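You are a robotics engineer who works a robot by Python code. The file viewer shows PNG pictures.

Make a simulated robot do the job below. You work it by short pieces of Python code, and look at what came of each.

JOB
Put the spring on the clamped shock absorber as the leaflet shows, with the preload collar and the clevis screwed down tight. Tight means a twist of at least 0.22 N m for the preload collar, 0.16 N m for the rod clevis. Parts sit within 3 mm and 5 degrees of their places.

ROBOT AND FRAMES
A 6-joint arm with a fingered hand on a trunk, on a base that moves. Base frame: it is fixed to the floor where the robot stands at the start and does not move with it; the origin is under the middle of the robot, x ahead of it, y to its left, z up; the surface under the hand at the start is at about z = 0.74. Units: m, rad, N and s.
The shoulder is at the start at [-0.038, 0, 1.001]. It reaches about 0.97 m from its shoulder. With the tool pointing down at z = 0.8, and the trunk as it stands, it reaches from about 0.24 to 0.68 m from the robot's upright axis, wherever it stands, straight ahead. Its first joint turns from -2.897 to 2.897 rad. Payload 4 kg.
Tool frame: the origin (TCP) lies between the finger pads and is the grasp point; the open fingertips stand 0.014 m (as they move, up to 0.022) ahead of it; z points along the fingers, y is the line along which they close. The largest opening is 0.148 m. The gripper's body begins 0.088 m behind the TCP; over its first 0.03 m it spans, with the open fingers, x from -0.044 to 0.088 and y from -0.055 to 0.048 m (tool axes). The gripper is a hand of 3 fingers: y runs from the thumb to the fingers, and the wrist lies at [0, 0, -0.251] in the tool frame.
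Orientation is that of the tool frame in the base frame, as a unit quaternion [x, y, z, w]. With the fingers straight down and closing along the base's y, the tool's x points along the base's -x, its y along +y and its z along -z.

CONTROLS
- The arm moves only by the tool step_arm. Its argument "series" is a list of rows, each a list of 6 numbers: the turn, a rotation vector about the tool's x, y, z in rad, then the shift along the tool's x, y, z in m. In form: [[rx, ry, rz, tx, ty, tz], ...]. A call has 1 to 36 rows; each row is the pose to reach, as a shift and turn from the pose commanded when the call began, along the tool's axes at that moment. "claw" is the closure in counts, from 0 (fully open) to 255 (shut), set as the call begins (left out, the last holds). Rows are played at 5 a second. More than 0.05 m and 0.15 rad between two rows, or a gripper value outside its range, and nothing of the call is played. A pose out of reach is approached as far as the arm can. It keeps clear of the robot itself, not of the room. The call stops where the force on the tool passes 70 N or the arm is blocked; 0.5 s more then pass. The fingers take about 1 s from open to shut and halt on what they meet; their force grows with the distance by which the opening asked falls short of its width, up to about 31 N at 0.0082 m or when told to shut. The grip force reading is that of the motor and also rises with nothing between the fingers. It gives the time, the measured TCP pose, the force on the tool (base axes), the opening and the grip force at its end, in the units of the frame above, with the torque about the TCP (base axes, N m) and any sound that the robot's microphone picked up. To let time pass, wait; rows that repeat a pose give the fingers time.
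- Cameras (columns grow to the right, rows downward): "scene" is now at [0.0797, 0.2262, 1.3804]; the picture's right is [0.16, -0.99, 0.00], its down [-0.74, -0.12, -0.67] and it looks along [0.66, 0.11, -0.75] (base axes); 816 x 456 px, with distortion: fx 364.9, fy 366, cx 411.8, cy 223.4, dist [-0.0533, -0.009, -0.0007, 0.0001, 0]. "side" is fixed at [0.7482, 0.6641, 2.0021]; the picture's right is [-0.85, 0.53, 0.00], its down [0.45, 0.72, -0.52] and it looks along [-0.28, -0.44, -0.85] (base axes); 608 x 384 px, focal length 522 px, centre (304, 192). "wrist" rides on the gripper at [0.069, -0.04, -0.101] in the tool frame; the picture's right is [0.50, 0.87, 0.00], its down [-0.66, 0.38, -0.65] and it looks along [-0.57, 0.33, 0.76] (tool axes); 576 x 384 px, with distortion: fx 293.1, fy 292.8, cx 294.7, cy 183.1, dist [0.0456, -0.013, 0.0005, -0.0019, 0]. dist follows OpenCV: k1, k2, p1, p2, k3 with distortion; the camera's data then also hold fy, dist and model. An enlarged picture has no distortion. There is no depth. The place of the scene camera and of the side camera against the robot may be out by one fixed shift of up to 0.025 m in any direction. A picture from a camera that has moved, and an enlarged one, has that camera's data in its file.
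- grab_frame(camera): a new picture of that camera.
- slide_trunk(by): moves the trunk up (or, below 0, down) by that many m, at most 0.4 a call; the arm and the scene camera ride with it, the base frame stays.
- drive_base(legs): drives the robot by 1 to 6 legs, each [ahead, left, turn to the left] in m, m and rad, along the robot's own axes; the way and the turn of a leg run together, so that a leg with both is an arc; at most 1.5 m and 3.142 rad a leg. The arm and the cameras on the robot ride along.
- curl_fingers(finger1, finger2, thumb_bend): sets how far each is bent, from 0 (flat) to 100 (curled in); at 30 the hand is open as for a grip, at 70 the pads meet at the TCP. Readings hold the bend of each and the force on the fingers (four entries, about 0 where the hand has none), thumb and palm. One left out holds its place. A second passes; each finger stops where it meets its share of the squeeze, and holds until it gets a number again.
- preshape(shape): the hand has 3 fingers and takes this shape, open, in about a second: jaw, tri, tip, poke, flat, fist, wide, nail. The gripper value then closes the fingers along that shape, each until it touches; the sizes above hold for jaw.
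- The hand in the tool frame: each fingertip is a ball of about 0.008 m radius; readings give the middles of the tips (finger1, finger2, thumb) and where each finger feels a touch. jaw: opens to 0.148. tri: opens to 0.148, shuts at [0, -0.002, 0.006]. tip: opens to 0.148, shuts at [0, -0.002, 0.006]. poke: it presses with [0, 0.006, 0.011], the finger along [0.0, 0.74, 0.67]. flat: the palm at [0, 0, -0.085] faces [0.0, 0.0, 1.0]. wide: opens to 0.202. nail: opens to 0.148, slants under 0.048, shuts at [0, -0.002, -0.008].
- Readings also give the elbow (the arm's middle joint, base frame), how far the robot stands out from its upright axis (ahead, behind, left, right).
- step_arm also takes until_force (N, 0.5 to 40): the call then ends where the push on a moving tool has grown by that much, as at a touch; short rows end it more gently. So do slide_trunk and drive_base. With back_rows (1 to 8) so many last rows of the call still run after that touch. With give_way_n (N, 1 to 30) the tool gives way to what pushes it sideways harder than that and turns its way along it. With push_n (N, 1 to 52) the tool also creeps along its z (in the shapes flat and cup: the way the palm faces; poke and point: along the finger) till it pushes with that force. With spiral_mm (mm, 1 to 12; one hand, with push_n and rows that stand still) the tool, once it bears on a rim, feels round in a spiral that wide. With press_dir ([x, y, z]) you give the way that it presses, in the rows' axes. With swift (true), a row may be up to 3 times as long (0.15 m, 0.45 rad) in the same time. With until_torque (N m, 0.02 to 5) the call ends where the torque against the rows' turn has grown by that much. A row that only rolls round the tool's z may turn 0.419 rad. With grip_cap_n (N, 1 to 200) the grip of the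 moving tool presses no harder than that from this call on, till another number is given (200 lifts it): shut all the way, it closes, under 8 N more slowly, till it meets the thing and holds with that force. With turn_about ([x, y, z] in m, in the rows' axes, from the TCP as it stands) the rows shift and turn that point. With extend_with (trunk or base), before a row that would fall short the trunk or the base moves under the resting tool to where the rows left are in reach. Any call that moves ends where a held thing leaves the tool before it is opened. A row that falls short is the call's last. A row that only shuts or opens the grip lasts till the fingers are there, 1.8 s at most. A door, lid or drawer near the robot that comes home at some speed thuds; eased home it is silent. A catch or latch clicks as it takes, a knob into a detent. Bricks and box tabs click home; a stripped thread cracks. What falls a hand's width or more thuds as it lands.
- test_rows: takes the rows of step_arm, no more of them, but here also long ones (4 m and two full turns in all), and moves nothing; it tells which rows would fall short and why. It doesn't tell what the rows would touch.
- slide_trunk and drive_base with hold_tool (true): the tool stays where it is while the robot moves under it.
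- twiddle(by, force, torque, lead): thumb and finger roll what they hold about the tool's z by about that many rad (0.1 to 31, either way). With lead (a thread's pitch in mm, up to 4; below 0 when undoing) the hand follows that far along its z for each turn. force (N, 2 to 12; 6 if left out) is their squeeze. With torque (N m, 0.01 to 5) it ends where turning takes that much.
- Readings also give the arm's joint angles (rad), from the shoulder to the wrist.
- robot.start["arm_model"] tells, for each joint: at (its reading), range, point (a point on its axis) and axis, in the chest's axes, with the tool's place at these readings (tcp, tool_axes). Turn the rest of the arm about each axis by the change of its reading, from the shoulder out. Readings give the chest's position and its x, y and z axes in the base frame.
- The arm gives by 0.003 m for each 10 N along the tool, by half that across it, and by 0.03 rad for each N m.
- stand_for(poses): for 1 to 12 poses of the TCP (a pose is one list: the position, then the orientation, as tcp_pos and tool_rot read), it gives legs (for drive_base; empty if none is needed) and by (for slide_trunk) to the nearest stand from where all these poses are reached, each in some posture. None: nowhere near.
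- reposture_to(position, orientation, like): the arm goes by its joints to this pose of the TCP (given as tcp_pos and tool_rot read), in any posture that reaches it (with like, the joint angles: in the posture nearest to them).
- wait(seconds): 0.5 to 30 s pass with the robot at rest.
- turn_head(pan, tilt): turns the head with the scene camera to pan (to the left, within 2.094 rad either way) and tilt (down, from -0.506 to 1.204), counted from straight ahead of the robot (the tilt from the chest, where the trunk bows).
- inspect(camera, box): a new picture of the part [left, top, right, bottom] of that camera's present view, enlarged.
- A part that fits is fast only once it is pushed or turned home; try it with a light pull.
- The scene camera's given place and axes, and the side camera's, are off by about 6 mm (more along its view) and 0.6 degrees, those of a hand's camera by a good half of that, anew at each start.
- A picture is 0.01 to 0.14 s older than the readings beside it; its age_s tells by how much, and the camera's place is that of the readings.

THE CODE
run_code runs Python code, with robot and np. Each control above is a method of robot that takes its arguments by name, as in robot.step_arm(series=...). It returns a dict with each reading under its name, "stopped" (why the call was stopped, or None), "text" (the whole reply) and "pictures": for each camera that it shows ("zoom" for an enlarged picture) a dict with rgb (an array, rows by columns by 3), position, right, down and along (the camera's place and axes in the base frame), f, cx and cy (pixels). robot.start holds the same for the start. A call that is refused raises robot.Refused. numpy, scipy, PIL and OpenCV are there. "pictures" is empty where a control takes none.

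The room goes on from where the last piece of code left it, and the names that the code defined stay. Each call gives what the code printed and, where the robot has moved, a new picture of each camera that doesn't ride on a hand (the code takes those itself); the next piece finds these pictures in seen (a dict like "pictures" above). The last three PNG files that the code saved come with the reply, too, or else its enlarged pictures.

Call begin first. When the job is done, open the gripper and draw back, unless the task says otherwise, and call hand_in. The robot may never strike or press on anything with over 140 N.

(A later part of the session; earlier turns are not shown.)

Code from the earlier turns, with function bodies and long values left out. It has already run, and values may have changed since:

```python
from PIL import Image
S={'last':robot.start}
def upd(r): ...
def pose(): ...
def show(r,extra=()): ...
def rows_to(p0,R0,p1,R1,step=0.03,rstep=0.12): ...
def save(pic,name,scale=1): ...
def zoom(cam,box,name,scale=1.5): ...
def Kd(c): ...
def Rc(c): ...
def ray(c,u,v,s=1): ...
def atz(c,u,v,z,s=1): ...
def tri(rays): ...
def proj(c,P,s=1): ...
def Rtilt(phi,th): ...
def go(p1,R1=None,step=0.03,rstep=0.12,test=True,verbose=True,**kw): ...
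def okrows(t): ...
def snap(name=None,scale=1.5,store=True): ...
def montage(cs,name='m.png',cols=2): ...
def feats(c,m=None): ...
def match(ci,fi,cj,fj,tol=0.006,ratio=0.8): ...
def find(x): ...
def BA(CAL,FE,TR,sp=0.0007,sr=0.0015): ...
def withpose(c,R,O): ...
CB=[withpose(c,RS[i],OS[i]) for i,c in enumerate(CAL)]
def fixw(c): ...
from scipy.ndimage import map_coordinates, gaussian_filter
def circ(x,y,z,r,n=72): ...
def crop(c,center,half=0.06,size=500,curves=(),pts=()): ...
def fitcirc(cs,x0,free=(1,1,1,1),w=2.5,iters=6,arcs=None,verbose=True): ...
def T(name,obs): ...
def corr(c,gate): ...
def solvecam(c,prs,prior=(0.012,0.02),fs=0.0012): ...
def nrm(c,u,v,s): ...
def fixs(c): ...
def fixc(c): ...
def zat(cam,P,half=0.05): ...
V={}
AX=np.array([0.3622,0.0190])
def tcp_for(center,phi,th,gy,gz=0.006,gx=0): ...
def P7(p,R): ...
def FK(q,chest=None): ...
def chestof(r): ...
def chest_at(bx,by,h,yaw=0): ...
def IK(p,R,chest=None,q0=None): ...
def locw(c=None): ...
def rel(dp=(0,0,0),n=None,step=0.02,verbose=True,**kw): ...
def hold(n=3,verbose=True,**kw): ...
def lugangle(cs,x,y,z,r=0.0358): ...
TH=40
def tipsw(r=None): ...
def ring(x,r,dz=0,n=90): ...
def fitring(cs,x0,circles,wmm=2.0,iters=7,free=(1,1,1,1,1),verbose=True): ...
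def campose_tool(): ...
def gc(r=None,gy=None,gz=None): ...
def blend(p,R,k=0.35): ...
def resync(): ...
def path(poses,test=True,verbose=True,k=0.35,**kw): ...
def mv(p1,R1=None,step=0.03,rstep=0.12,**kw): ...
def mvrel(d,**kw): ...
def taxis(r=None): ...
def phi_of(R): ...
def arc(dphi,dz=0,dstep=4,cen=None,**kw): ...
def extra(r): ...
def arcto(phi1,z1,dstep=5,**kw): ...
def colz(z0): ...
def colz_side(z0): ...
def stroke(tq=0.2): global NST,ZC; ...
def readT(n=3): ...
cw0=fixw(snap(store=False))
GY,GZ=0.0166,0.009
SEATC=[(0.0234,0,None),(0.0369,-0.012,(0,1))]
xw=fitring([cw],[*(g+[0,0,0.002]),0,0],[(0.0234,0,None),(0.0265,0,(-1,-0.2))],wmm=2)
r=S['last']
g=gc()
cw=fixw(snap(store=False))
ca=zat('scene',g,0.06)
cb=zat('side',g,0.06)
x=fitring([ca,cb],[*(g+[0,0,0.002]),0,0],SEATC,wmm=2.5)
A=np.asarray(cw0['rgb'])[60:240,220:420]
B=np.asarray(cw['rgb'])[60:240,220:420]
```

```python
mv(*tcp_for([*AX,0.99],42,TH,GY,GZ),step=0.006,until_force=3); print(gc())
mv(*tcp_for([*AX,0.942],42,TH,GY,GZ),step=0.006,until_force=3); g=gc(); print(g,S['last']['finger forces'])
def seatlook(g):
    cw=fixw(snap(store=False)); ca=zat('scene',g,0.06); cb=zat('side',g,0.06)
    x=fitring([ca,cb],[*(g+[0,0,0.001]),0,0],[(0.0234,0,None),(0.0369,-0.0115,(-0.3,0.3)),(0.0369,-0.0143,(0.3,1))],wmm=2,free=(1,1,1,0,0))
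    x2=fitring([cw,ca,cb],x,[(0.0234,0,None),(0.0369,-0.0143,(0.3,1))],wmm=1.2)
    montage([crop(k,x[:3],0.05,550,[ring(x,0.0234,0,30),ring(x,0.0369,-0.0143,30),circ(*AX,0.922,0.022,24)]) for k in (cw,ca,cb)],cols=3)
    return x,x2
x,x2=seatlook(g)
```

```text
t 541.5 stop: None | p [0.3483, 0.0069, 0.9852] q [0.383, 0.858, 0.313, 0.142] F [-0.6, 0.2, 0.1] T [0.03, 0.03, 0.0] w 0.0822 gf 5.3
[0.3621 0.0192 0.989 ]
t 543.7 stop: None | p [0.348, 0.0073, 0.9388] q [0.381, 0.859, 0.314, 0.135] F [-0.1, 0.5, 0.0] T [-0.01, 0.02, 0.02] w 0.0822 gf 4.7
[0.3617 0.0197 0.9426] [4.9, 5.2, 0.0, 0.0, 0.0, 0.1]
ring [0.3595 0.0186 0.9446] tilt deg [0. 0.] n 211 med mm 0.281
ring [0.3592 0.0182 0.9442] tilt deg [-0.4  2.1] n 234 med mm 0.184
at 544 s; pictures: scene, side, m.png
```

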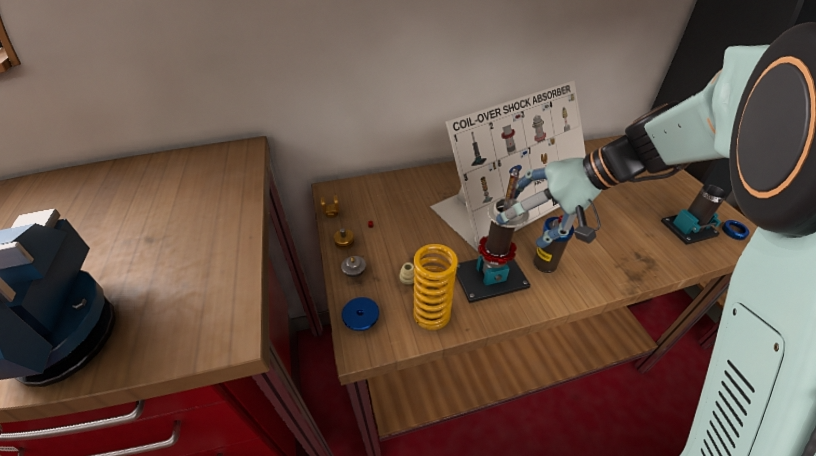

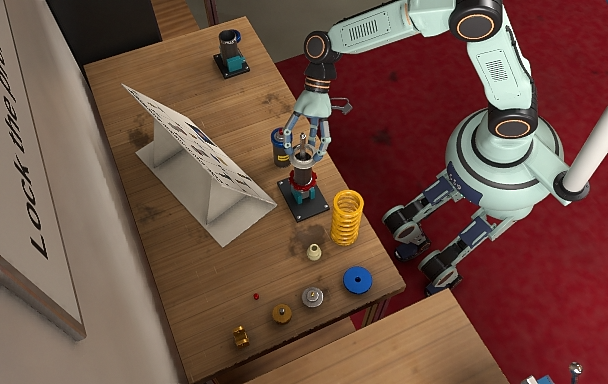

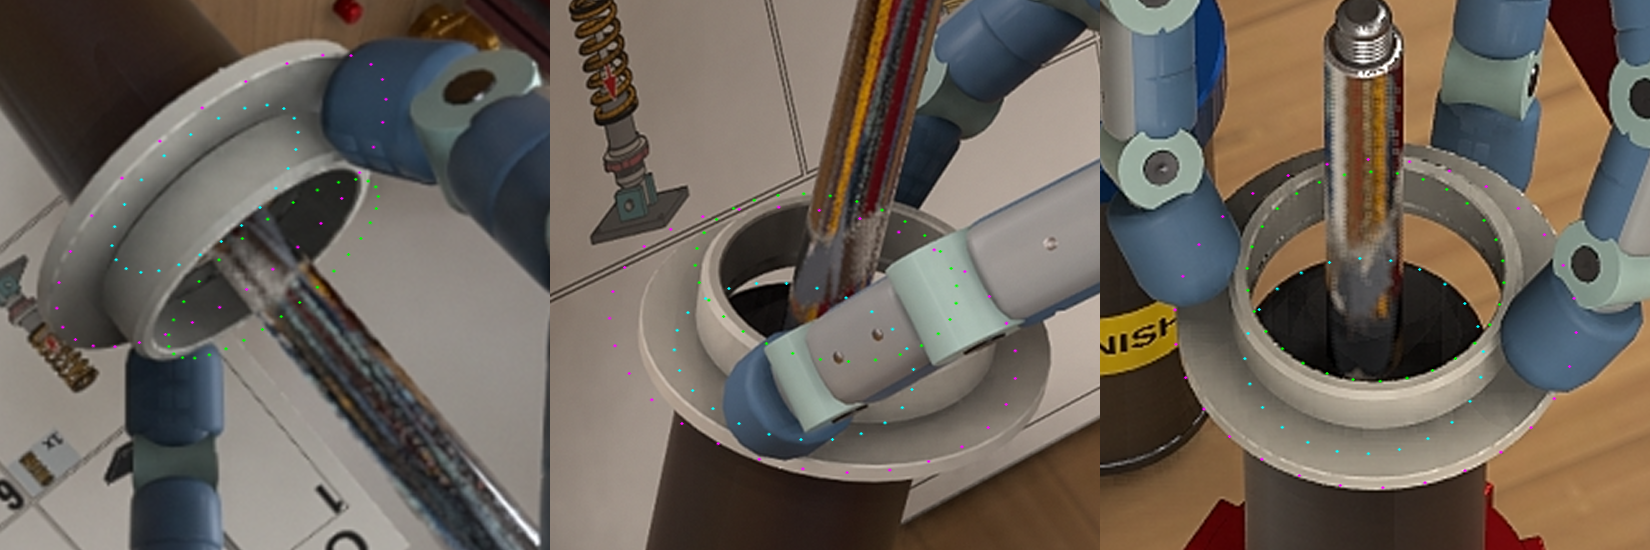

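```python
def latdir(c,P):
    d=np.array(P[:2])-np.array(c['position'])[:2]; d/=np.linalg.norm(d); return np.array([d[1],-d[0],0]),np.array([d[0],d[1],0])
def gradim(c,sg=0.8):
    im=np.asarray(c['rgb']).astype(float)
    return [np.stack([gaussian_filter(im[:,:,k],sg,order=o) for k in range(3)],-1) for o in ((0,1),(1,0))]
def escore(G,uv,nn,cap=12):
    ix=[uv[...,1],uv[...,0]]
    g=np.stack([map_coordinates(G[0][:,:,k],ix,order=1)*nn[...,0]+map_coordinates(G[1][:,:,k],ix,order=1)*nn[...,1] for k in range(3)],-1)
    g=np.linalg.norm(g,axis=-1); return (cap*np.tanh(g/cap))
def cyl_lat(c,segs,cen=None,rng=0.007):
    cen=AX if cen is None else cen
    G=gradim(c); l,d=latdir(c,cen); D=np.linalg.norm(np.array(cen)-np.array(c['position'])[:2]); ss=np.arange(-rng,rng,0.0001); sc=[]
    for s in ss:
        t=0
        for r_,z0,z1 in segs:
            for sg in (-1,1):
                al=np.arcsin(r_/D); P=np.r_[cen,0]+l*(s+sg*r_*np.cos(al))-d*r_*np.sin(al)+np.outer(np.linspace(z0,z1,30),[0,0,1])
                uv=proj(c,P);tt=uv[-1]-uv[0];tt/=np.linalg.norm(tt)
                t+=escore(G,uv,np.tile([tt[1],-tt[0]],(30,1))).mean()
        sc.append(t)
    return ss[np.argmax(sc)]
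def ring_lat(c,P,circles,rng=0.007,zr=0.005):
    G=gradim(c); l,d=latdir(c,P); best=(-1,0,0)
    def sc(s,dz):
        t=0
        for r_,z_,arc in circles:
            C=circ(*(np.array(P)+l*s+[0,0,dz+z_]),r_,60);uv=proj(c,C);tt=np.roll(uv,-1,0)-np.roll(uv,1,0);tt/=np.linalg.norm(tt,axis=1)[:,None]
            q=-(C[:,:2]-C[:,:2].mean(0))@d[:2]/r_; ok=np.ones(60,bool) if arc is None else (q>=arc[0])&(q<=arc[1])
            t+=escore(G,uv,np.c_[tt[:,1],-tt[:,0]])[ok].sum()
        return t
    best=max((sc(s,dz),s,dz) for s in np.arange(-rng,rng,0.0004) for dz in np.arange(-zr,zr,0.0005))
    best=max((sc(s,dz),s,dz) for s in best[1]+np.arange(-4,5)*1e-4 for dz in best[2]+np.arange(-4,5)*1.25e-4)
    return best[1],best[2]
def offset(cams,P,circles,segs,name='m.png',half=0.05,size=500,rng=0.007,zr=0.005):
    A=[];b=[];ims=[]
    for c in cams:
        P=np.r_[AX,P[2]]; l,d=latdir(c,P); s0=cyl_lat(c,segs); s1,dz=ring_lat(c,P,circles,rng,zr)
        print('  lat',l[:2].round(2),'axis %.4f part %.4f rel %.4f dz %.4f'%(s0,s1,s1-s0,dz)); A.append(l[:2]);b.append(s1-s0)
        cv=[circ(*(P+l*s1+[0,0,dz+z_]),r_,30) for r_,z_,_ in circles]
        cv.append(np.vstack([np.r_[AX,0]+l*(s0+sg*r_)+np.outer(np.linspace(z0,z1,8),[0,0,1]) for r_,z0,z1 in segs for sg in (-1,1)]))
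        ims.append(crop(c,P,half,size,cv))
    o=np.linalg.lstsq(np.array(A),np.array(b),rcond=None)[0]; print('offset',o,'resid',np.array(A)@o-b)
    montage(ims,name,cols=len(ims)); return o
def three(g,half=0.06): return [fixw(snap(store=False)),zat('scene',g,half),zat('side',g,half)]
SEATC=[(0.0234,0,None),(0.0265,0,(-1,0)),(0.0369,-0.0143,(0.2,1)),(0.0369,-0.0112,(-0.6,0.2))]
o=offset(three(g),g+[0,0,0.001],SEATC,[(0.007,0.975,1.005),(0.022,0.87,0.895)])
```

```text
lat [ 0.19 -0.98] axis 0.0002 part 0.0020 rel 0.0018 dz -0.0045
  lat [-0.67 -0.74] axis 0.0039 part 0.0069 rel 0.0030 dz -0.0019
  lat [-0.85  0.53] axis -0.0003 part 0.0024 rel 0.0027 dz 0.0040
offset [-0.0035 -0.0017] resid [-0.0008  0.0006 -0.0007]
at 544 s; pictures: m.png
```

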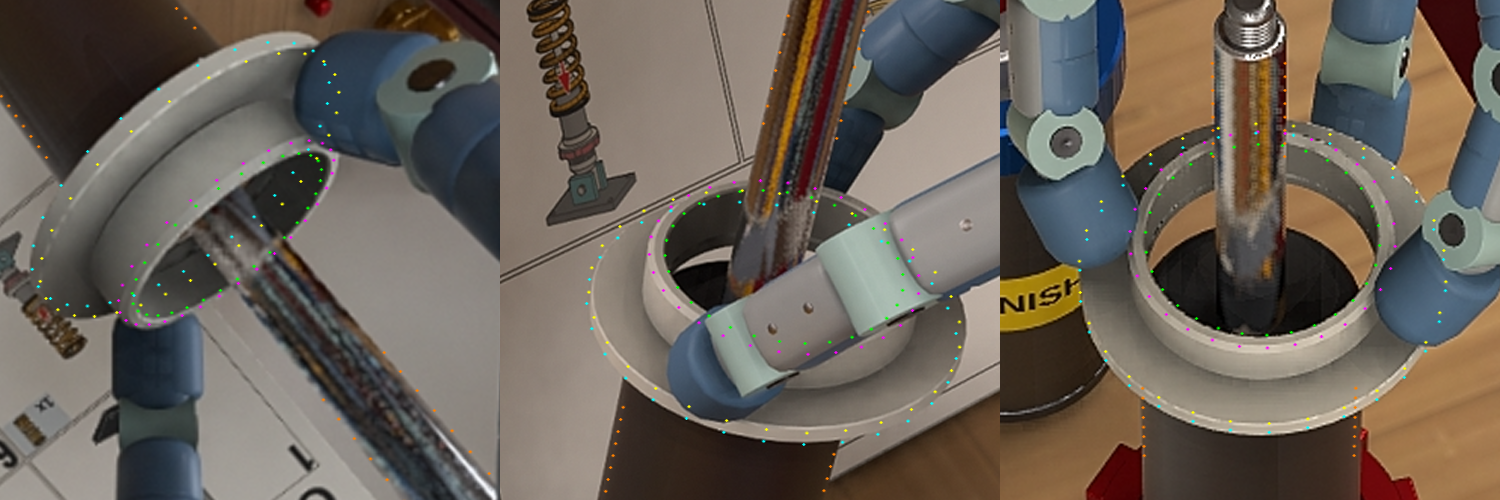

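```python
mvrel([0.0036,0.0019,-0.002],k=0); g=gc(); print(g)
o=offset(three(g),np.r_[AX,g[2]+0.001],SEATC,[(0.007,0.975,1.005),(0.022,0.87,0.895)])
```

```text
t 544.4 stop: None | p [0.3516, 0.0096, 0.9372] q [0.381, 0.859, 0.314, 0.136] F [0.2, 0.5, -0.4] T [0.0, 0.02, 0.0] w 0.0822 gf 5.4
[0.3653 0.022  0.941 ]
  lat [ 0.18 -0.98] axis 0.0000 part -0.0004 rel -0.0004 dz -0.0020
  lat [-0.67 -0.74] axis 0.0040 part 0.0034 rel -0.0006 dz -0.0013
  lat [-0.85  0.53] axis -0.0004 part 0.0006 rel 0.0010 dz -0.0020
offset [-0.0004  0.0007] resid [-0.0004  0.0003 -0.0003]
at 544 s; pictures: scene, side, m.png
```

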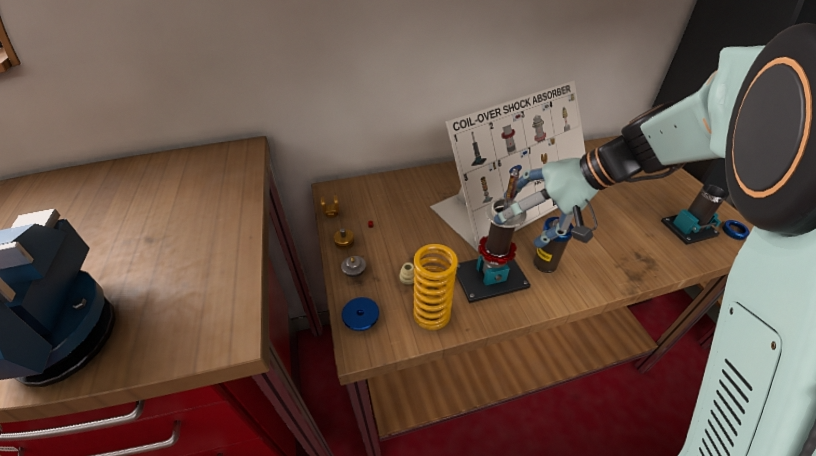

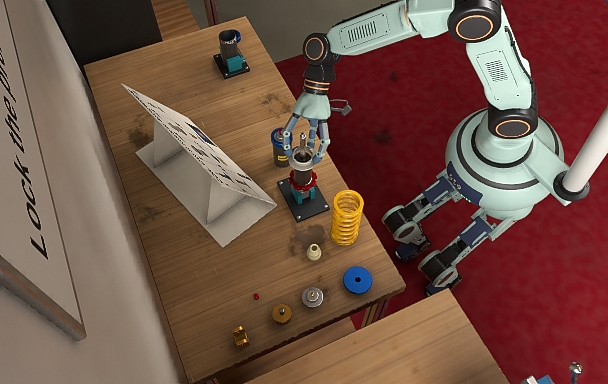

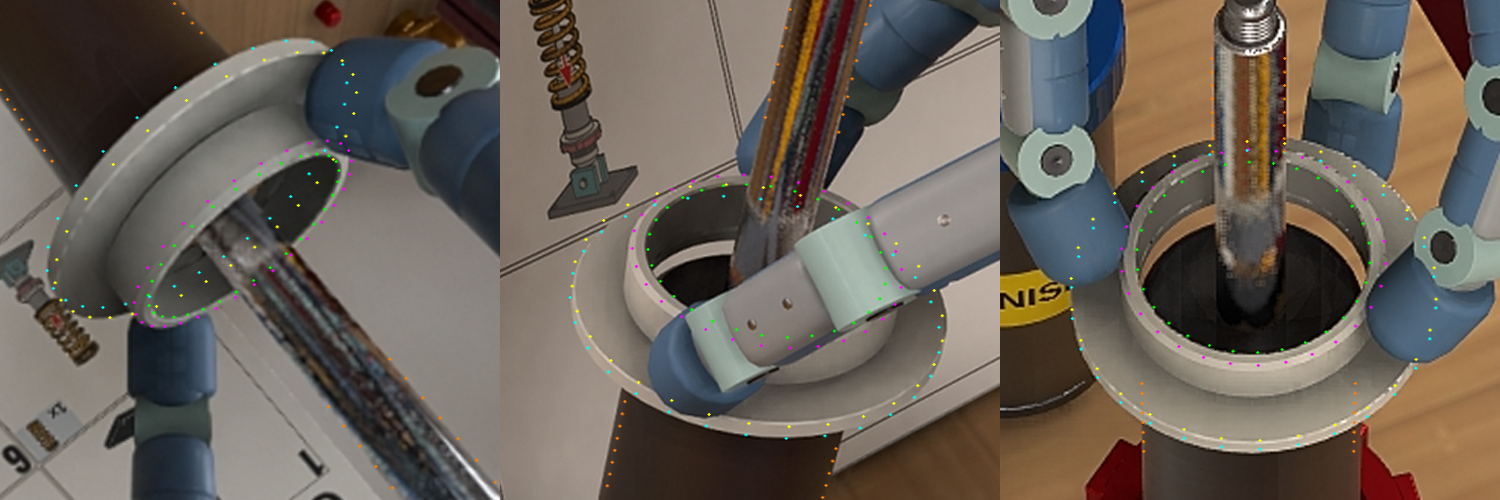

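```python
mvrel([0.0004,-0.0007,-0.001],k=0,verbose=False)
r=mvrel([0,0,-0.024],step=0.0012,until_force=2.5,k=0); g=gc(); print(g,r['finger forces'],r['fingertips'])
cams=three(g); montage([crop(k,g,0.05,500) for k in cams],cols=3)
```

```text
t 548.0 stop: stopped in row 13: the force on the tool changed by as much as was asked; the commanded pose now lies on the row's line, as far along as the tool got | p [0.352, 0.0067, 0.9224] q [0.38, 0.859, 0.314, 0.135] F [-1.2, 0.2, -0.8] T [0.0, -0.01, 0.02] w 0.0825 gf 5.7
[0.3657 0.0192 0.9262] [5.7, 5.2, 0.0, 0.1, 0.1, 0.1] [[0.0331, 0.0148, 0.0081], [-0.0318, 0.0145, 0.0083], [-0.0003, -0.0764, 0.0057]]
at 548 s; pictures: scene, side, m.png
```

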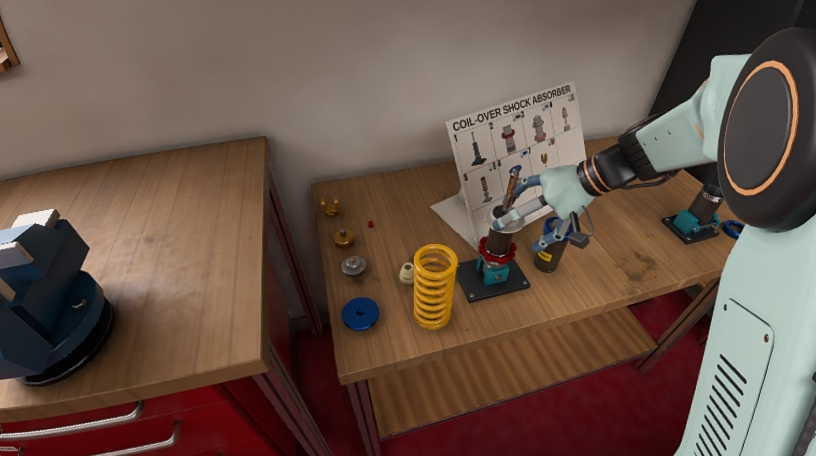

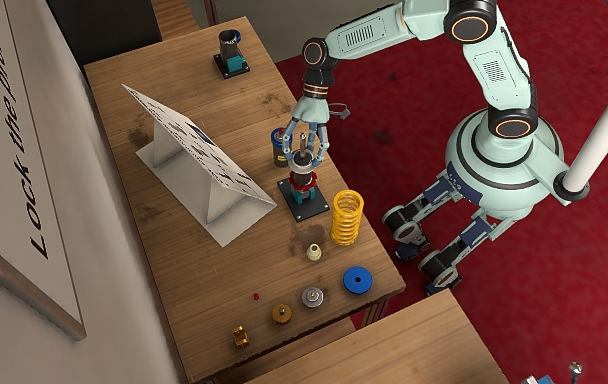

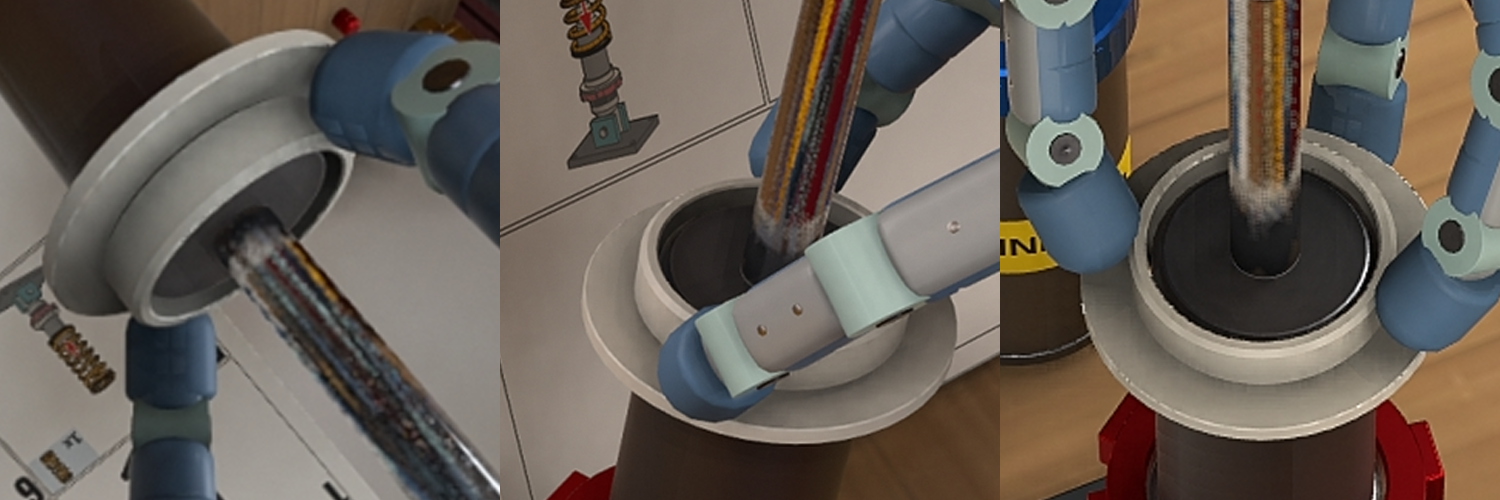

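```python
def meanF(t=0.6):
    r=upd(robot.wait(seconds=t)); return np.array(r['mean force'])
for i in range(12):
    f=meanF(); g=gc(); print('F',f,'g',g,S['last']['finger forces'][:2])
    if f[2]>2.0 and g[2]<0.857: break
    if f[2]>4: print('jam'); break
    lat=np.clip(f[:2]*0.0005,-0.001,0.001)
    dz=-min(0.018,max(0.006,g[2]-0.856))
    r=mvrel([*lat,dz],step=0.002 if g[2]>0.865 else 0.001,until_force=3.5,k=0,verbose=False); print('  ',r['stopped'])
g=gc(); cams=three(g); montage([crop(k,g,0.05,500) for k in cams],cols=3)
```

```text
F [-0.74  0.37 -0.6 ] g [0.3657 0.0193 0.9262] [5.7, 5.0]
   None
F [-0.08  0.03 -0.83] g [0.3649 0.021  0.907 ] [5.3, 5.6]
   None
F [-0.32  0.09 -0.16] g [0.3647 0.0204 0.8895] [5.7, 5.2]
   None
F [ 0.83 -0.01  0.01] g [0.3641 0.0215 0.8701] [5.0, 5.7]
   None
F [-1.04  0.53  0.33] g [0.3659 0.0209 0.8573] [5.7, 4.5]
   stopped in row 7: the force on the tool changed by as much as was asked; the commanded pose now lies on the row's line, as far along as the tool got
F [-0.43  0.2   0.71] g [0.3638 0.0198 0.853 ] [5.1, 5.6]
   stopped in row 3: the force on the tool changed by as much as was asked; the commanded pose now lies on the row's line, as far along as the tool got
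F [-0.06  0.25  0.93] g [0.3636 0.0198 0.853 ] [5.2, 5.5]
   stopped in row 3: the force on the tool changed by as much as was asked; the commanded pose now lies on the row's line, as far along as the tool got
F [0.04 0.07 0.62] g [0.3638 0.0198 0.853 ] [5.4, 5.4]
   stopped in row 3: the force on the tool changed by as much as was asked; the commanded pose now lies on the row's line, as far along as the tool got
F [-0.12  0.6   0.94] g [0.3638 0.0197 0.8529] [5.4, 5.4]
   stopped in row 3: the force on the tool changed by as much as was asked; the commanded pose now lies on the row's line, as far along as the tool got
F [0.01 0.06 1.22] g [0.364  0.0197 0.853 ] [5.5, 5.4]
   stopped in row 4: the force on the tool changed by as much as was asked; the commanded pose now lies on the row's line, as far along as the tool got
F [0.14 0.23 0.96] g [0.3637 0.0197 0.8528] [5.4, 5.5]
   stopped in row 3: the force on the tool changed by as much as was asked; the commanded pose now lies on the row's line, as far along as the tool got
F [0.16 0.38 0.74] g [0.3636 0.0197 0.8529] [5.5, 5.5]
   stopped in row 3: the force on the tool changed by as much as was asked; the commanded pose now lies on the row's line, as far along as the tool got
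at 574 s; pictures: scene, side, m.png
```

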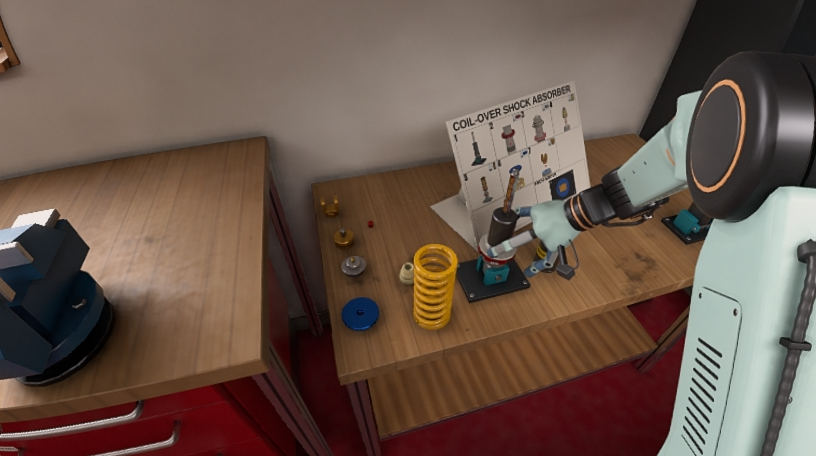

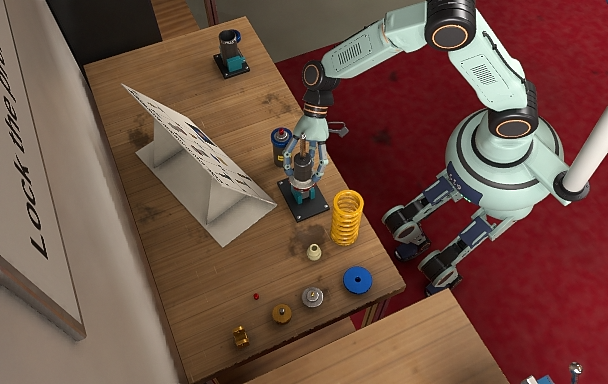

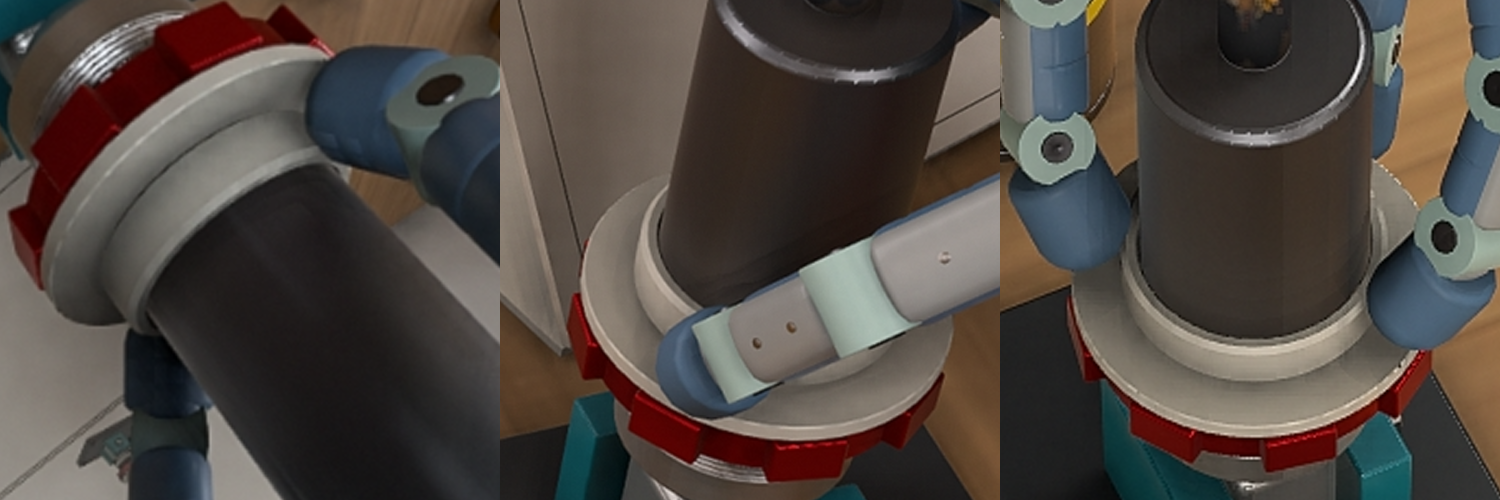

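```python
r=upd(robot.curl_fingers(finger1=42,finger2=42)); show(r,['finger forces'])
mvrel([-0.007,-0.007,0.02],step=0.008)
mvrel([-0.06,-0.055,0.06],step=0.015)
mv(*tcp_for([0.27,-0.04,1.08],30,30,GY,GZ),step=0.025)
mv([0.30,0.03,1.10],Rtilt(10,0),rstep=0.07); print(S['last']['joint angles'])
upd(robot.preshape(shape='tri'))
cb=zat('side',[*AX,0.85],0.06); ca=zat('scene',[*AX,0.85],0.06)
x=fitring([cb],[*AX,0.852,0,0],[(0.0265,0,(0.2,1)),(0.0369,-0.0112,(-0.3,1))],wmm=1.2,free=(0,0,1,0,0))
montage([crop(k,[*AX,0.85],0.05,500,[ring(x,0.0265,0,30)]) for k in (ca,cb)])
mv([0.42,0.18,1.06],Rtilt(-55,0),claw=150); print(S['last']['fingertips'],S['last']['joint angles'])
mv([0.44,0.185,0.93],Rtilt(-55,0),step=0.02)
cw=fixw(snap('w0',store=False))
```

```text
t 575.6 stop: None | p [0.3517, 0.0064, 0.8489] q [0.38, 0.859, 0.314, 0.136] F [0.0, 0.9, 1.3] T [0.01, -0.01, 0.0] w 0.1021 gf 0.1
   finger forces [0.1, 0.1, 0.0, 0.1, 0.0, 0.1]
t 576.6 stop: None | p [0.3442, 0.0019, 0.8696] q [0.38, 0.859, 0.314, 0.136] F [-0.3, -0.2, -1.0] T [-0.01, 0.02, 0.01] w 0.1005 gf 0.0
t 578.3 stop: None | p [0.2829, -0.0541, 0.932] q [0.38, 0.859, 0.314, 0.136] F [-0.2, -0.6, -0.3] T [0.03, 0.03, -0.02] w 0.1005 gf 0.1
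t 580.2 stop: None | p [0.2535, -0.0492, 1.0778] q [0.484, 0.836, 0.222, 0.133] F [-0.2, 0.6, 0.4] T [0.03, 0.01, 0.01] w 0.1005 gf 0.1
t 582.4 stop: None | p [0.3006, 0.0311, 1.0989] q [0.644, 0.765, 0.0, 0.0] F [0.1, -0.6, 1.1] T [-0.02, 0.04, 0.0] w 0.1005 gf 0.0
[0.428, 0.089, 0.0, 1.316, 0.086, 1.548, -0.59]
ring [0.3622 0.019  0.8527] tilt deg [0. 0.] n 79 med mm 0.145
t 585.7 stop: None | p [0.4213, 0.1808, 1.0601] q [0.954, 0.299, -0.002, 0.004] F [-0.4, -0.1, -0.1] T [-0.05, 0.02, -0.01] w 0.0597 gf 0.0
[[0.033, 0.019, 0.0057], [-0.0335, 0.0195, 0.0063], [0.0002, -0.0376, 0.0065]] [0.035, 0.36, 0.0, 0.988, 0.0, 1.587, 0.934]
t 587.4 stop: None | p [0.4407, 0.1837, 0.9285] q [0.954, 0.301, -0.001, 0.0] F [-0.9, -0.4, 0.8] T [-0.03, -0.01, 0.0] w 0.0601 gf 0.1
at 587 s; pictures: scene, side, m.png, w0.png
```

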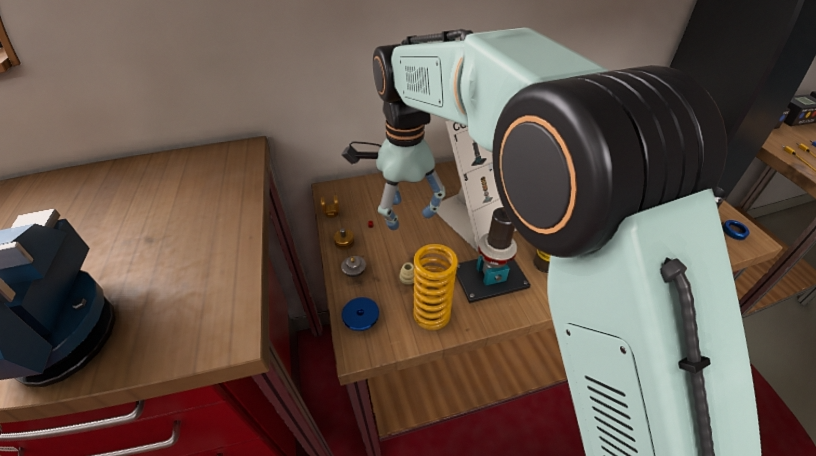

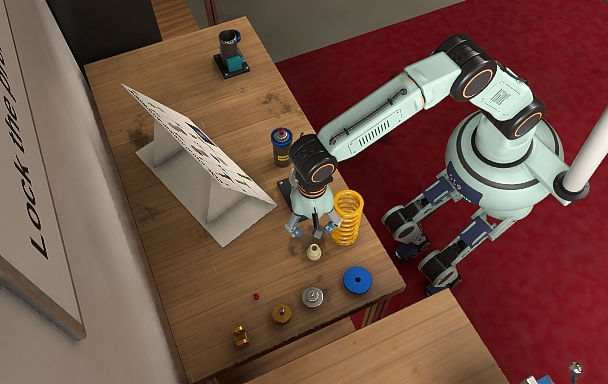

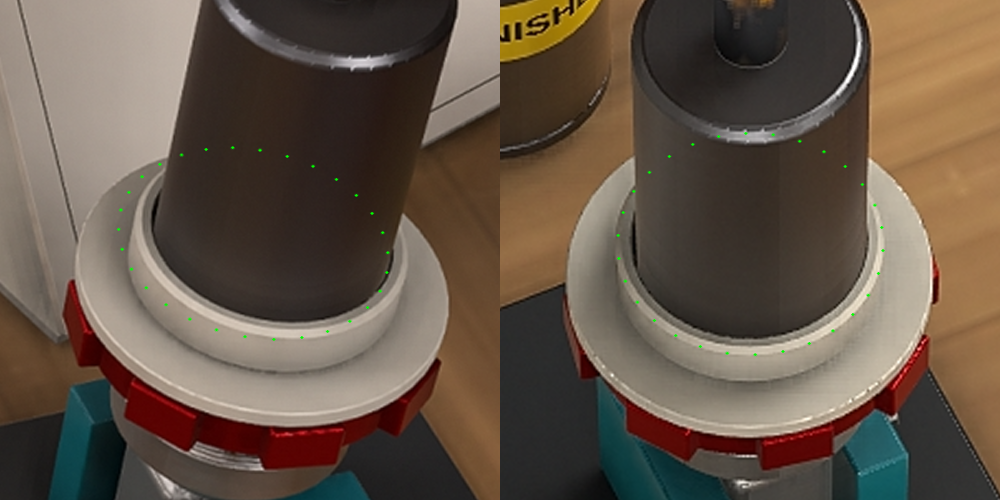

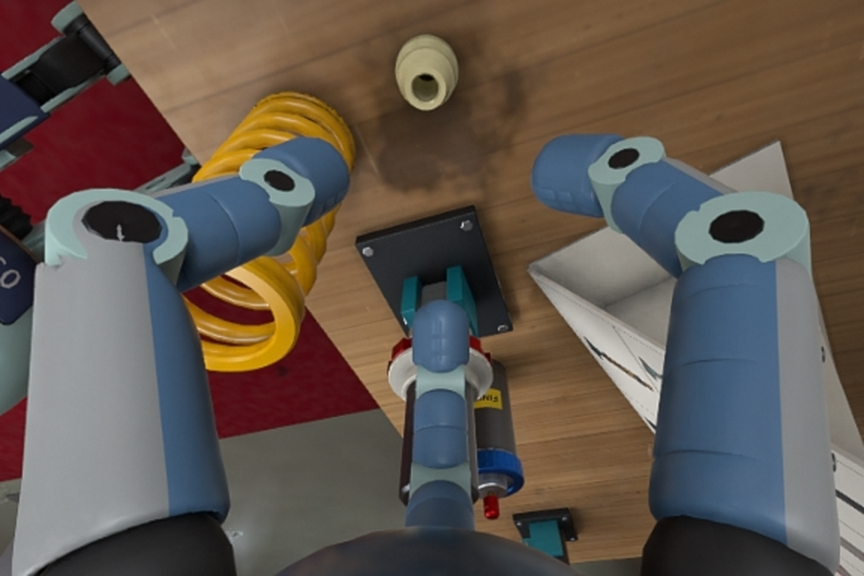

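```python
cbump=V['bump'][0]
B=fitcirc([cbump,cw]+[CB[i] for i in (5,6,8,9,10)],[0.4305,0.184,0.777,0.008],w=[6]+[1.5]*6)
mv([B[0]+0.004,B[1],0.83],Rtilt(-55,0),step=0.008,until_force=3)
cw=fixw(snap('w0',store=False))
B=fitcirc([cbump,cw],B,w=[4,3]); B2=fitcirc([cbump,cw],[*B[:3],0.0118],w=[4,3])
# profile from a low oblique wrist view taken earlier
montage([crop(k,[*B[:2],0.758],0.035,500,[circ(*B,n=16),circ(*B2,n=16),circ(*B[:2],0.7385,0.019,24),circ(*B[:2],0.758,0.0165,24)]) for k in (cw,cbump,CB[10])],cols=3)
```

```text
fit [0.4308 0.1837 0.775  0.0075] n 627 med mm 0.266
t 591.7 stop: None | p [0.4357, 0.1844, 0.8301] q [0.954, 0.301, 0.0, -0.001] F [0.9, -0.5, -0.6] T [-0.03, 0.01, 0.01] w 0.0601 gf 0.1
fit [0.4289 0.1817 0.7687 0.0076] n 180 med mm 0.124
fit [0.4293 0.182  0.7712 0.0116] n 168 med mm 0.064
at 592 s; pictures: scene, side, w0.png, m.png
```

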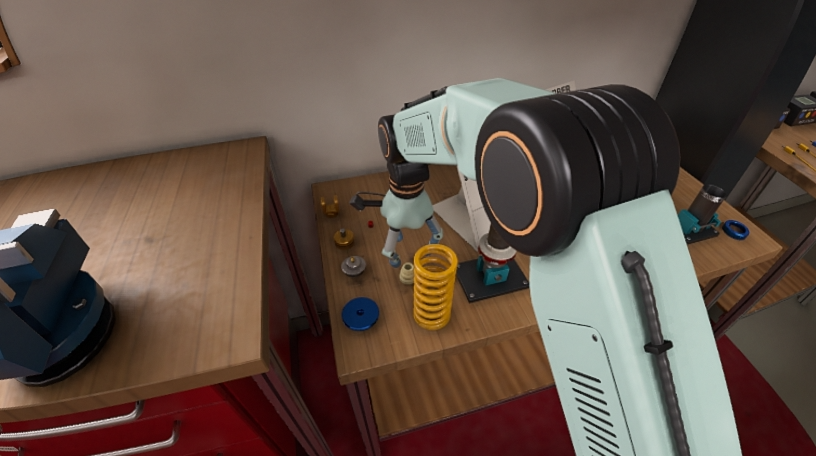

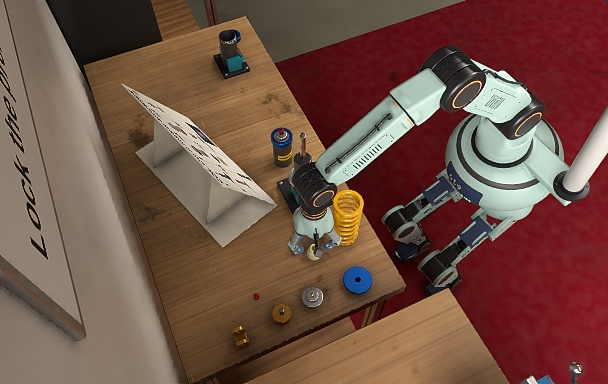

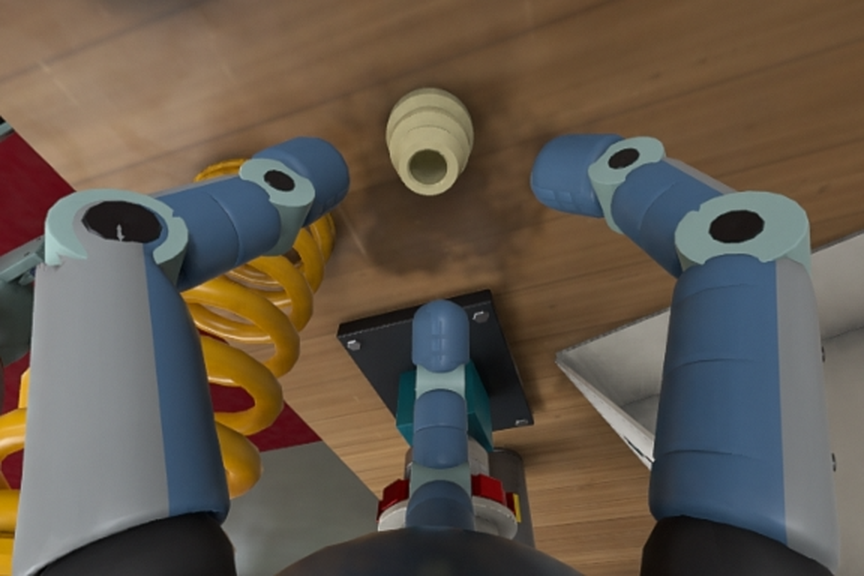

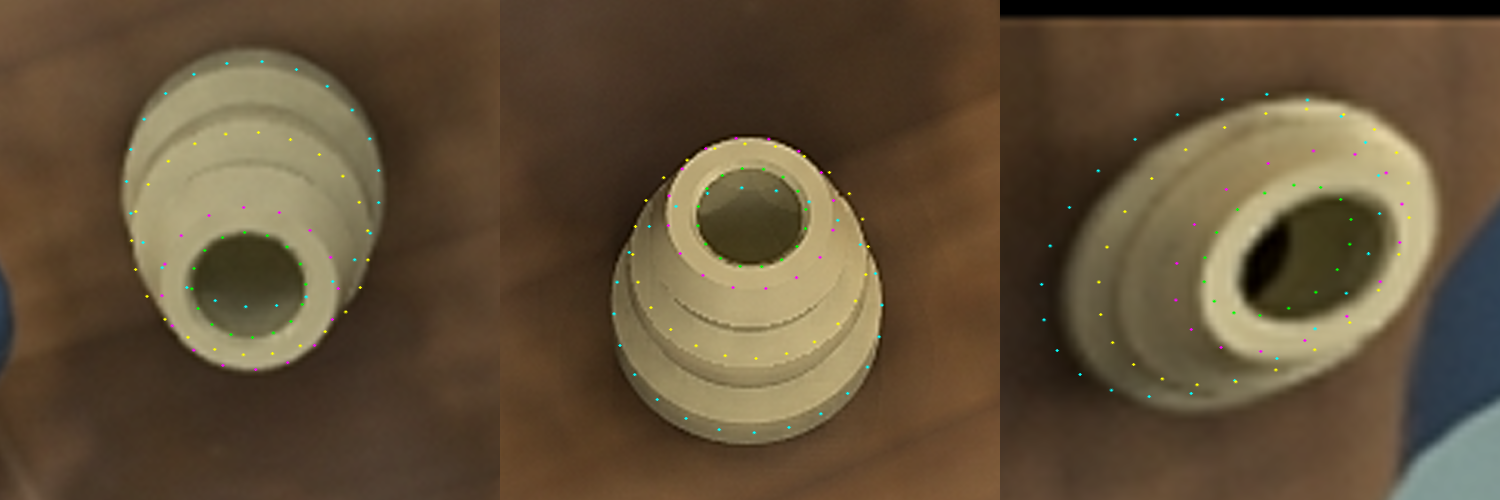

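```python
BP=np.array([0.4308,0.1837])
mv([*BP,0.795],Rtilt(-55,0),step=0.005,until_force=2.5)
cw=fixw(snap(store=False)); x=fitcirc([cw],[*BP,0.775,0.0076],free=(1,1,0,0),w=5)
assert np.linalg.norm(x[:2]-BP)<0.004
BP=(BP+x[:2])/2
r=mv([*BP,0.7635],Rtilt(-55,0),step=0.004,until_force=2.5)
assert not r['stopped']
r=hold(6,claw=255,grip_cap_n=8); print(r.get('touch'))
r=mvrel([0.001,0,0.025],step=0.005); print(r['fingertips'],r.get('touch'),r['finger forces'])
cw=fixw(snap('w0',store=False))
```

```text
t 593.7 stop: None | p [0.4311, 0.1826, 0.7952] q [0.954, 0.3, 0.0, -0.001] F [0.2, 0.4, 0.0] T [0.0, 0.03, -0.01] w 0.0601 gf 0.0
fit [0.4314 0.1843 0.775  0.0076] n 90 med mm 0.194
t 595.8 stop: None | p [0.4312, 0.1841, 0.7631] q [0.954, 0.301, 0.0, -0.001] F [-0.2, 0.4, 0.5] T [-0.01, -0.01, -0.01] w 0.0601 gf 0.1
t 598.4 stop: None | p [0.4313, 0.1839, 0.7634] q [0.954, 0.301, 0.0, -0.001] F [0.4, 0.4, -0.5] T [-0.01, 0.0, -0.01] w 0.0331 gf 8.1
   bend [62.0, 63.0, 60.0]
   fingertips [[0.0203, 0.0119, 0.0049], [-0.0191, 0.0103, 0.0048], [-0.0002, -0.0237, 0.0052]]
   finger forces [6.5, 6.5, 0.0, 0.1, 6.2, 0.0]
[[0.0152, 0.0072, 0.0065], [-0.0139, 0.0081, 0.0069], [0.0004, -0.0195, 0.0063]]
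t 600.0 stop: None | p [0.4324, 0.1848, 0.7904] q [0.954, 0.301, 0.0, -0.001] F [-0.8, 0.7, -0.6] T [-0.05, -0.02, -0.02] w 0.0331 gf 7.7
[[0.0203, 0.0119, 0.0049], [-0.0191, 0.0103, 0.0048], [-0.0002, -0.0237, 0.0052]] [[0.0152, 0.0074, 0.0067], [-0.0139, 0.0075, 0.007], [0.0006, -0.0193, 0.0059]] [6.4, 6.4, 0.1, 0.0, 6.1, 0.0]
at 600 s; pictures: scene, side, w0.png
```

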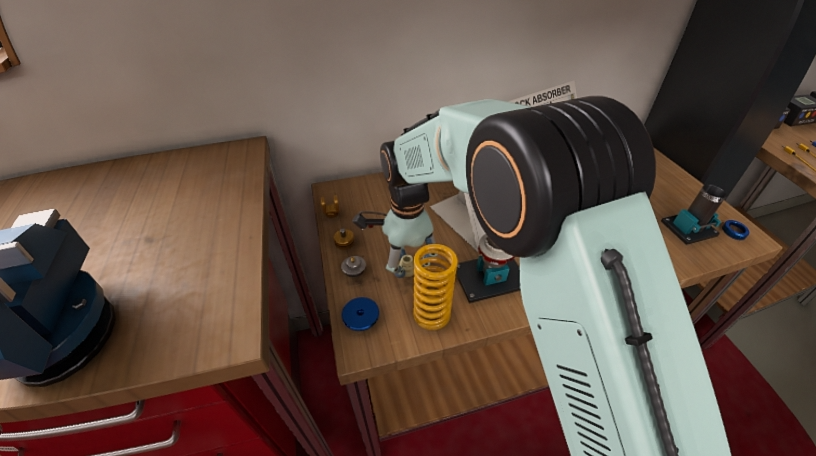

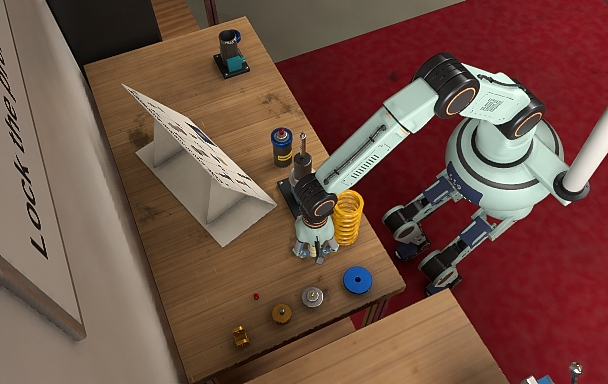

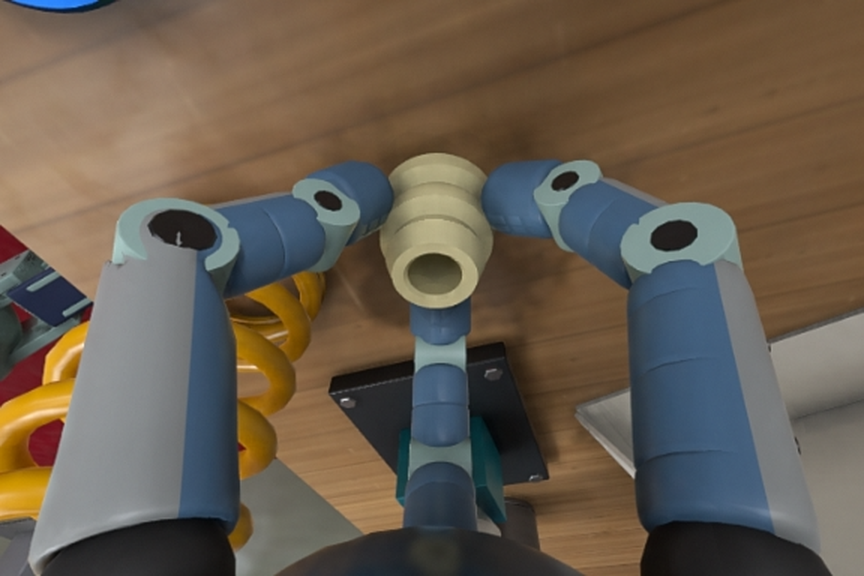

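```python
mvrel([0.008,0,0.14],step=0.015)
mv([0.42,0.15,1.08],Rtilt(-20,0),step=0.025)
mv([*AX,1.08],Rtilt(40,0),step=0.02)
mv([*AX,1.056],Rtilt(40,0),step=0.006); p,R=pose(); print(S['last']['fingertips'])
g=p+[0,0,-0.0075]
BUMPC=[(0.0076,0.0185,None),(0.0116,0.0185,None),(0.019,-0.018,(0,1))]
cams=[zat('wrist',g,0.05),zat('scene',g,0.05),zat('side',g,0.05)]
o=offset(cams,np.r_[AX,g[2]],BUMPC,[(0.007,0.95,1.0)],half=0.045)
```

```text
t 602.5 stop: None | p [0.4401, 0.1861, 0.9286] q [0.954, 0.301, 0.0, -0.001] F [-0.5, 0.5, -0.3] T [0.0, -0.01, -0.03] w 0.031 gf 8.2
t 604.3 stop: None | p [0.4197, 0.1503, 1.0808] q [0.82, 0.572, 0.0, 0.002] F [0.2, 0.1, -0.3] T [0.0, 0.02, 0.0] w 0.0309 gf 7.9
t 606.5 stop: None | p [0.3607, 0.0196, 1.0802] q [0.423, 0.906, -0.003, 0.001] F [-0.2, 0.4, 0.3] T [0.0, -0.02, 0.02] w 0.0309 gf 8.3
t 607.8 stop: None | p [0.3621, 0.0197, 1.0554] q [0.424, 0.906, 0.002, 0.001] F [-0.3, 0.7, -0.3] T [0.02, -0.02, 0.01] w 0.0316 gf 8.0
[[0.0197, 0.0108, 0.0061], [-0.0191, 0.0116, 0.0056], [-0.0002, -0.0237, 0.0052]]
  lat [-0.34 -0.94] axis 0.0015 part 0.0015 rel -0.0000 dz -0.0018
  lat [-0.67 -0.74] axis 0.0035 part 0.0039 rel 0.0004 dz 0.0005
  lat [-0.85  0.53] axis 0.0000 part 0.0013 rel 0.0013 dz 0.0019
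offset [-0.0012  0.0005] resid [-0.  0. -0.]
at 608 s; pictures: scene, side, m.png
```

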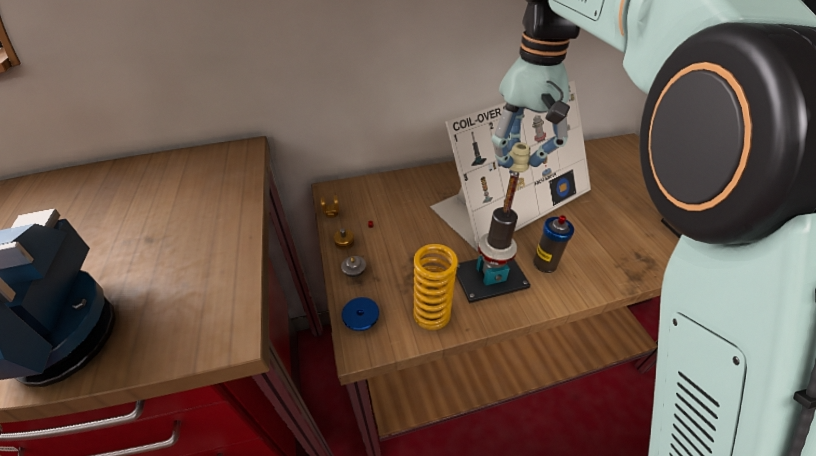

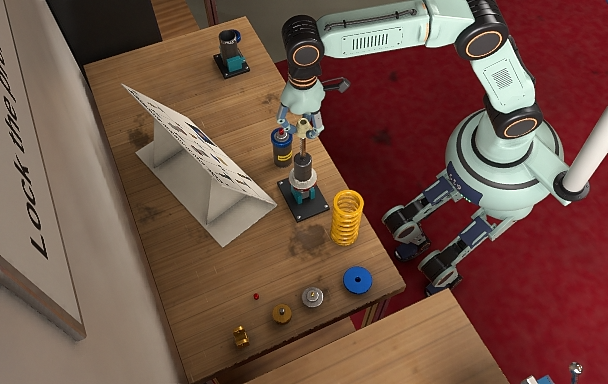

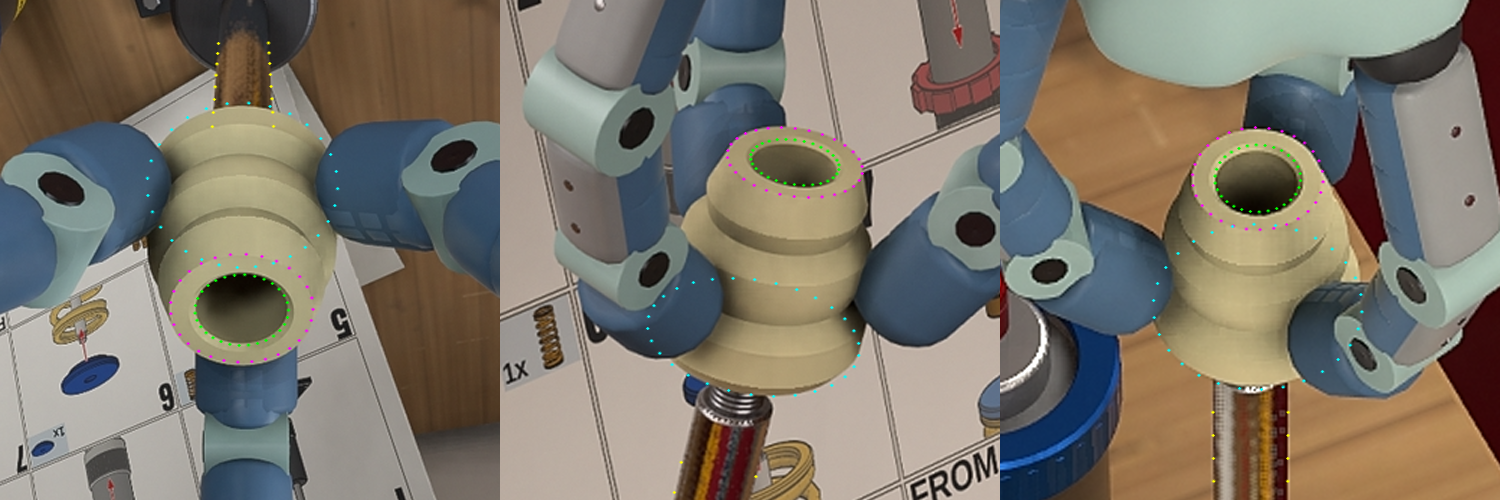

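```python
mvrel([0.0012,-0.0005,-0.002],k=0,verbose=False)
r=mvrel([0,0,-0.03],step=0.0012,until_force=2.5,k=0); print(r['finger forces'],r['fingertips'])
f=meanF(); print(f)
p,R=pose(); g=p+[0,0,-0.0075]
cams=[zat('wrist',g,0.05),zat('scene',g,0.05),zat('side',g,0.05)]; montage([crop(k,g,0.045,500) for k in cams],cols=3)
```

```text
t 611.8 stop: stopped in row 15: the force on the tool changed by as much as was asked; the commanded pose now lies on the row's line, as far along as the tool got | p [0.3627, 0.0185, 1.0412] q [0.424, 0.906, 0.002, 0.0] F [-0.9, 0.7, 1.6] T [0.03, 0.03, 0.04] w 0.0323 gf 8.3
[7.8, 6.7, 0.0, 0.0, 7.2, 0.1] [[0.0201, 0.011, 0.0062], [-0.0191, 0.0116, 0.0056], [-0.0002, -0.0237, 0.0052]]
[-0.54  0.64  0.68]
at 612 s; pictures: scene, side, m.png
```

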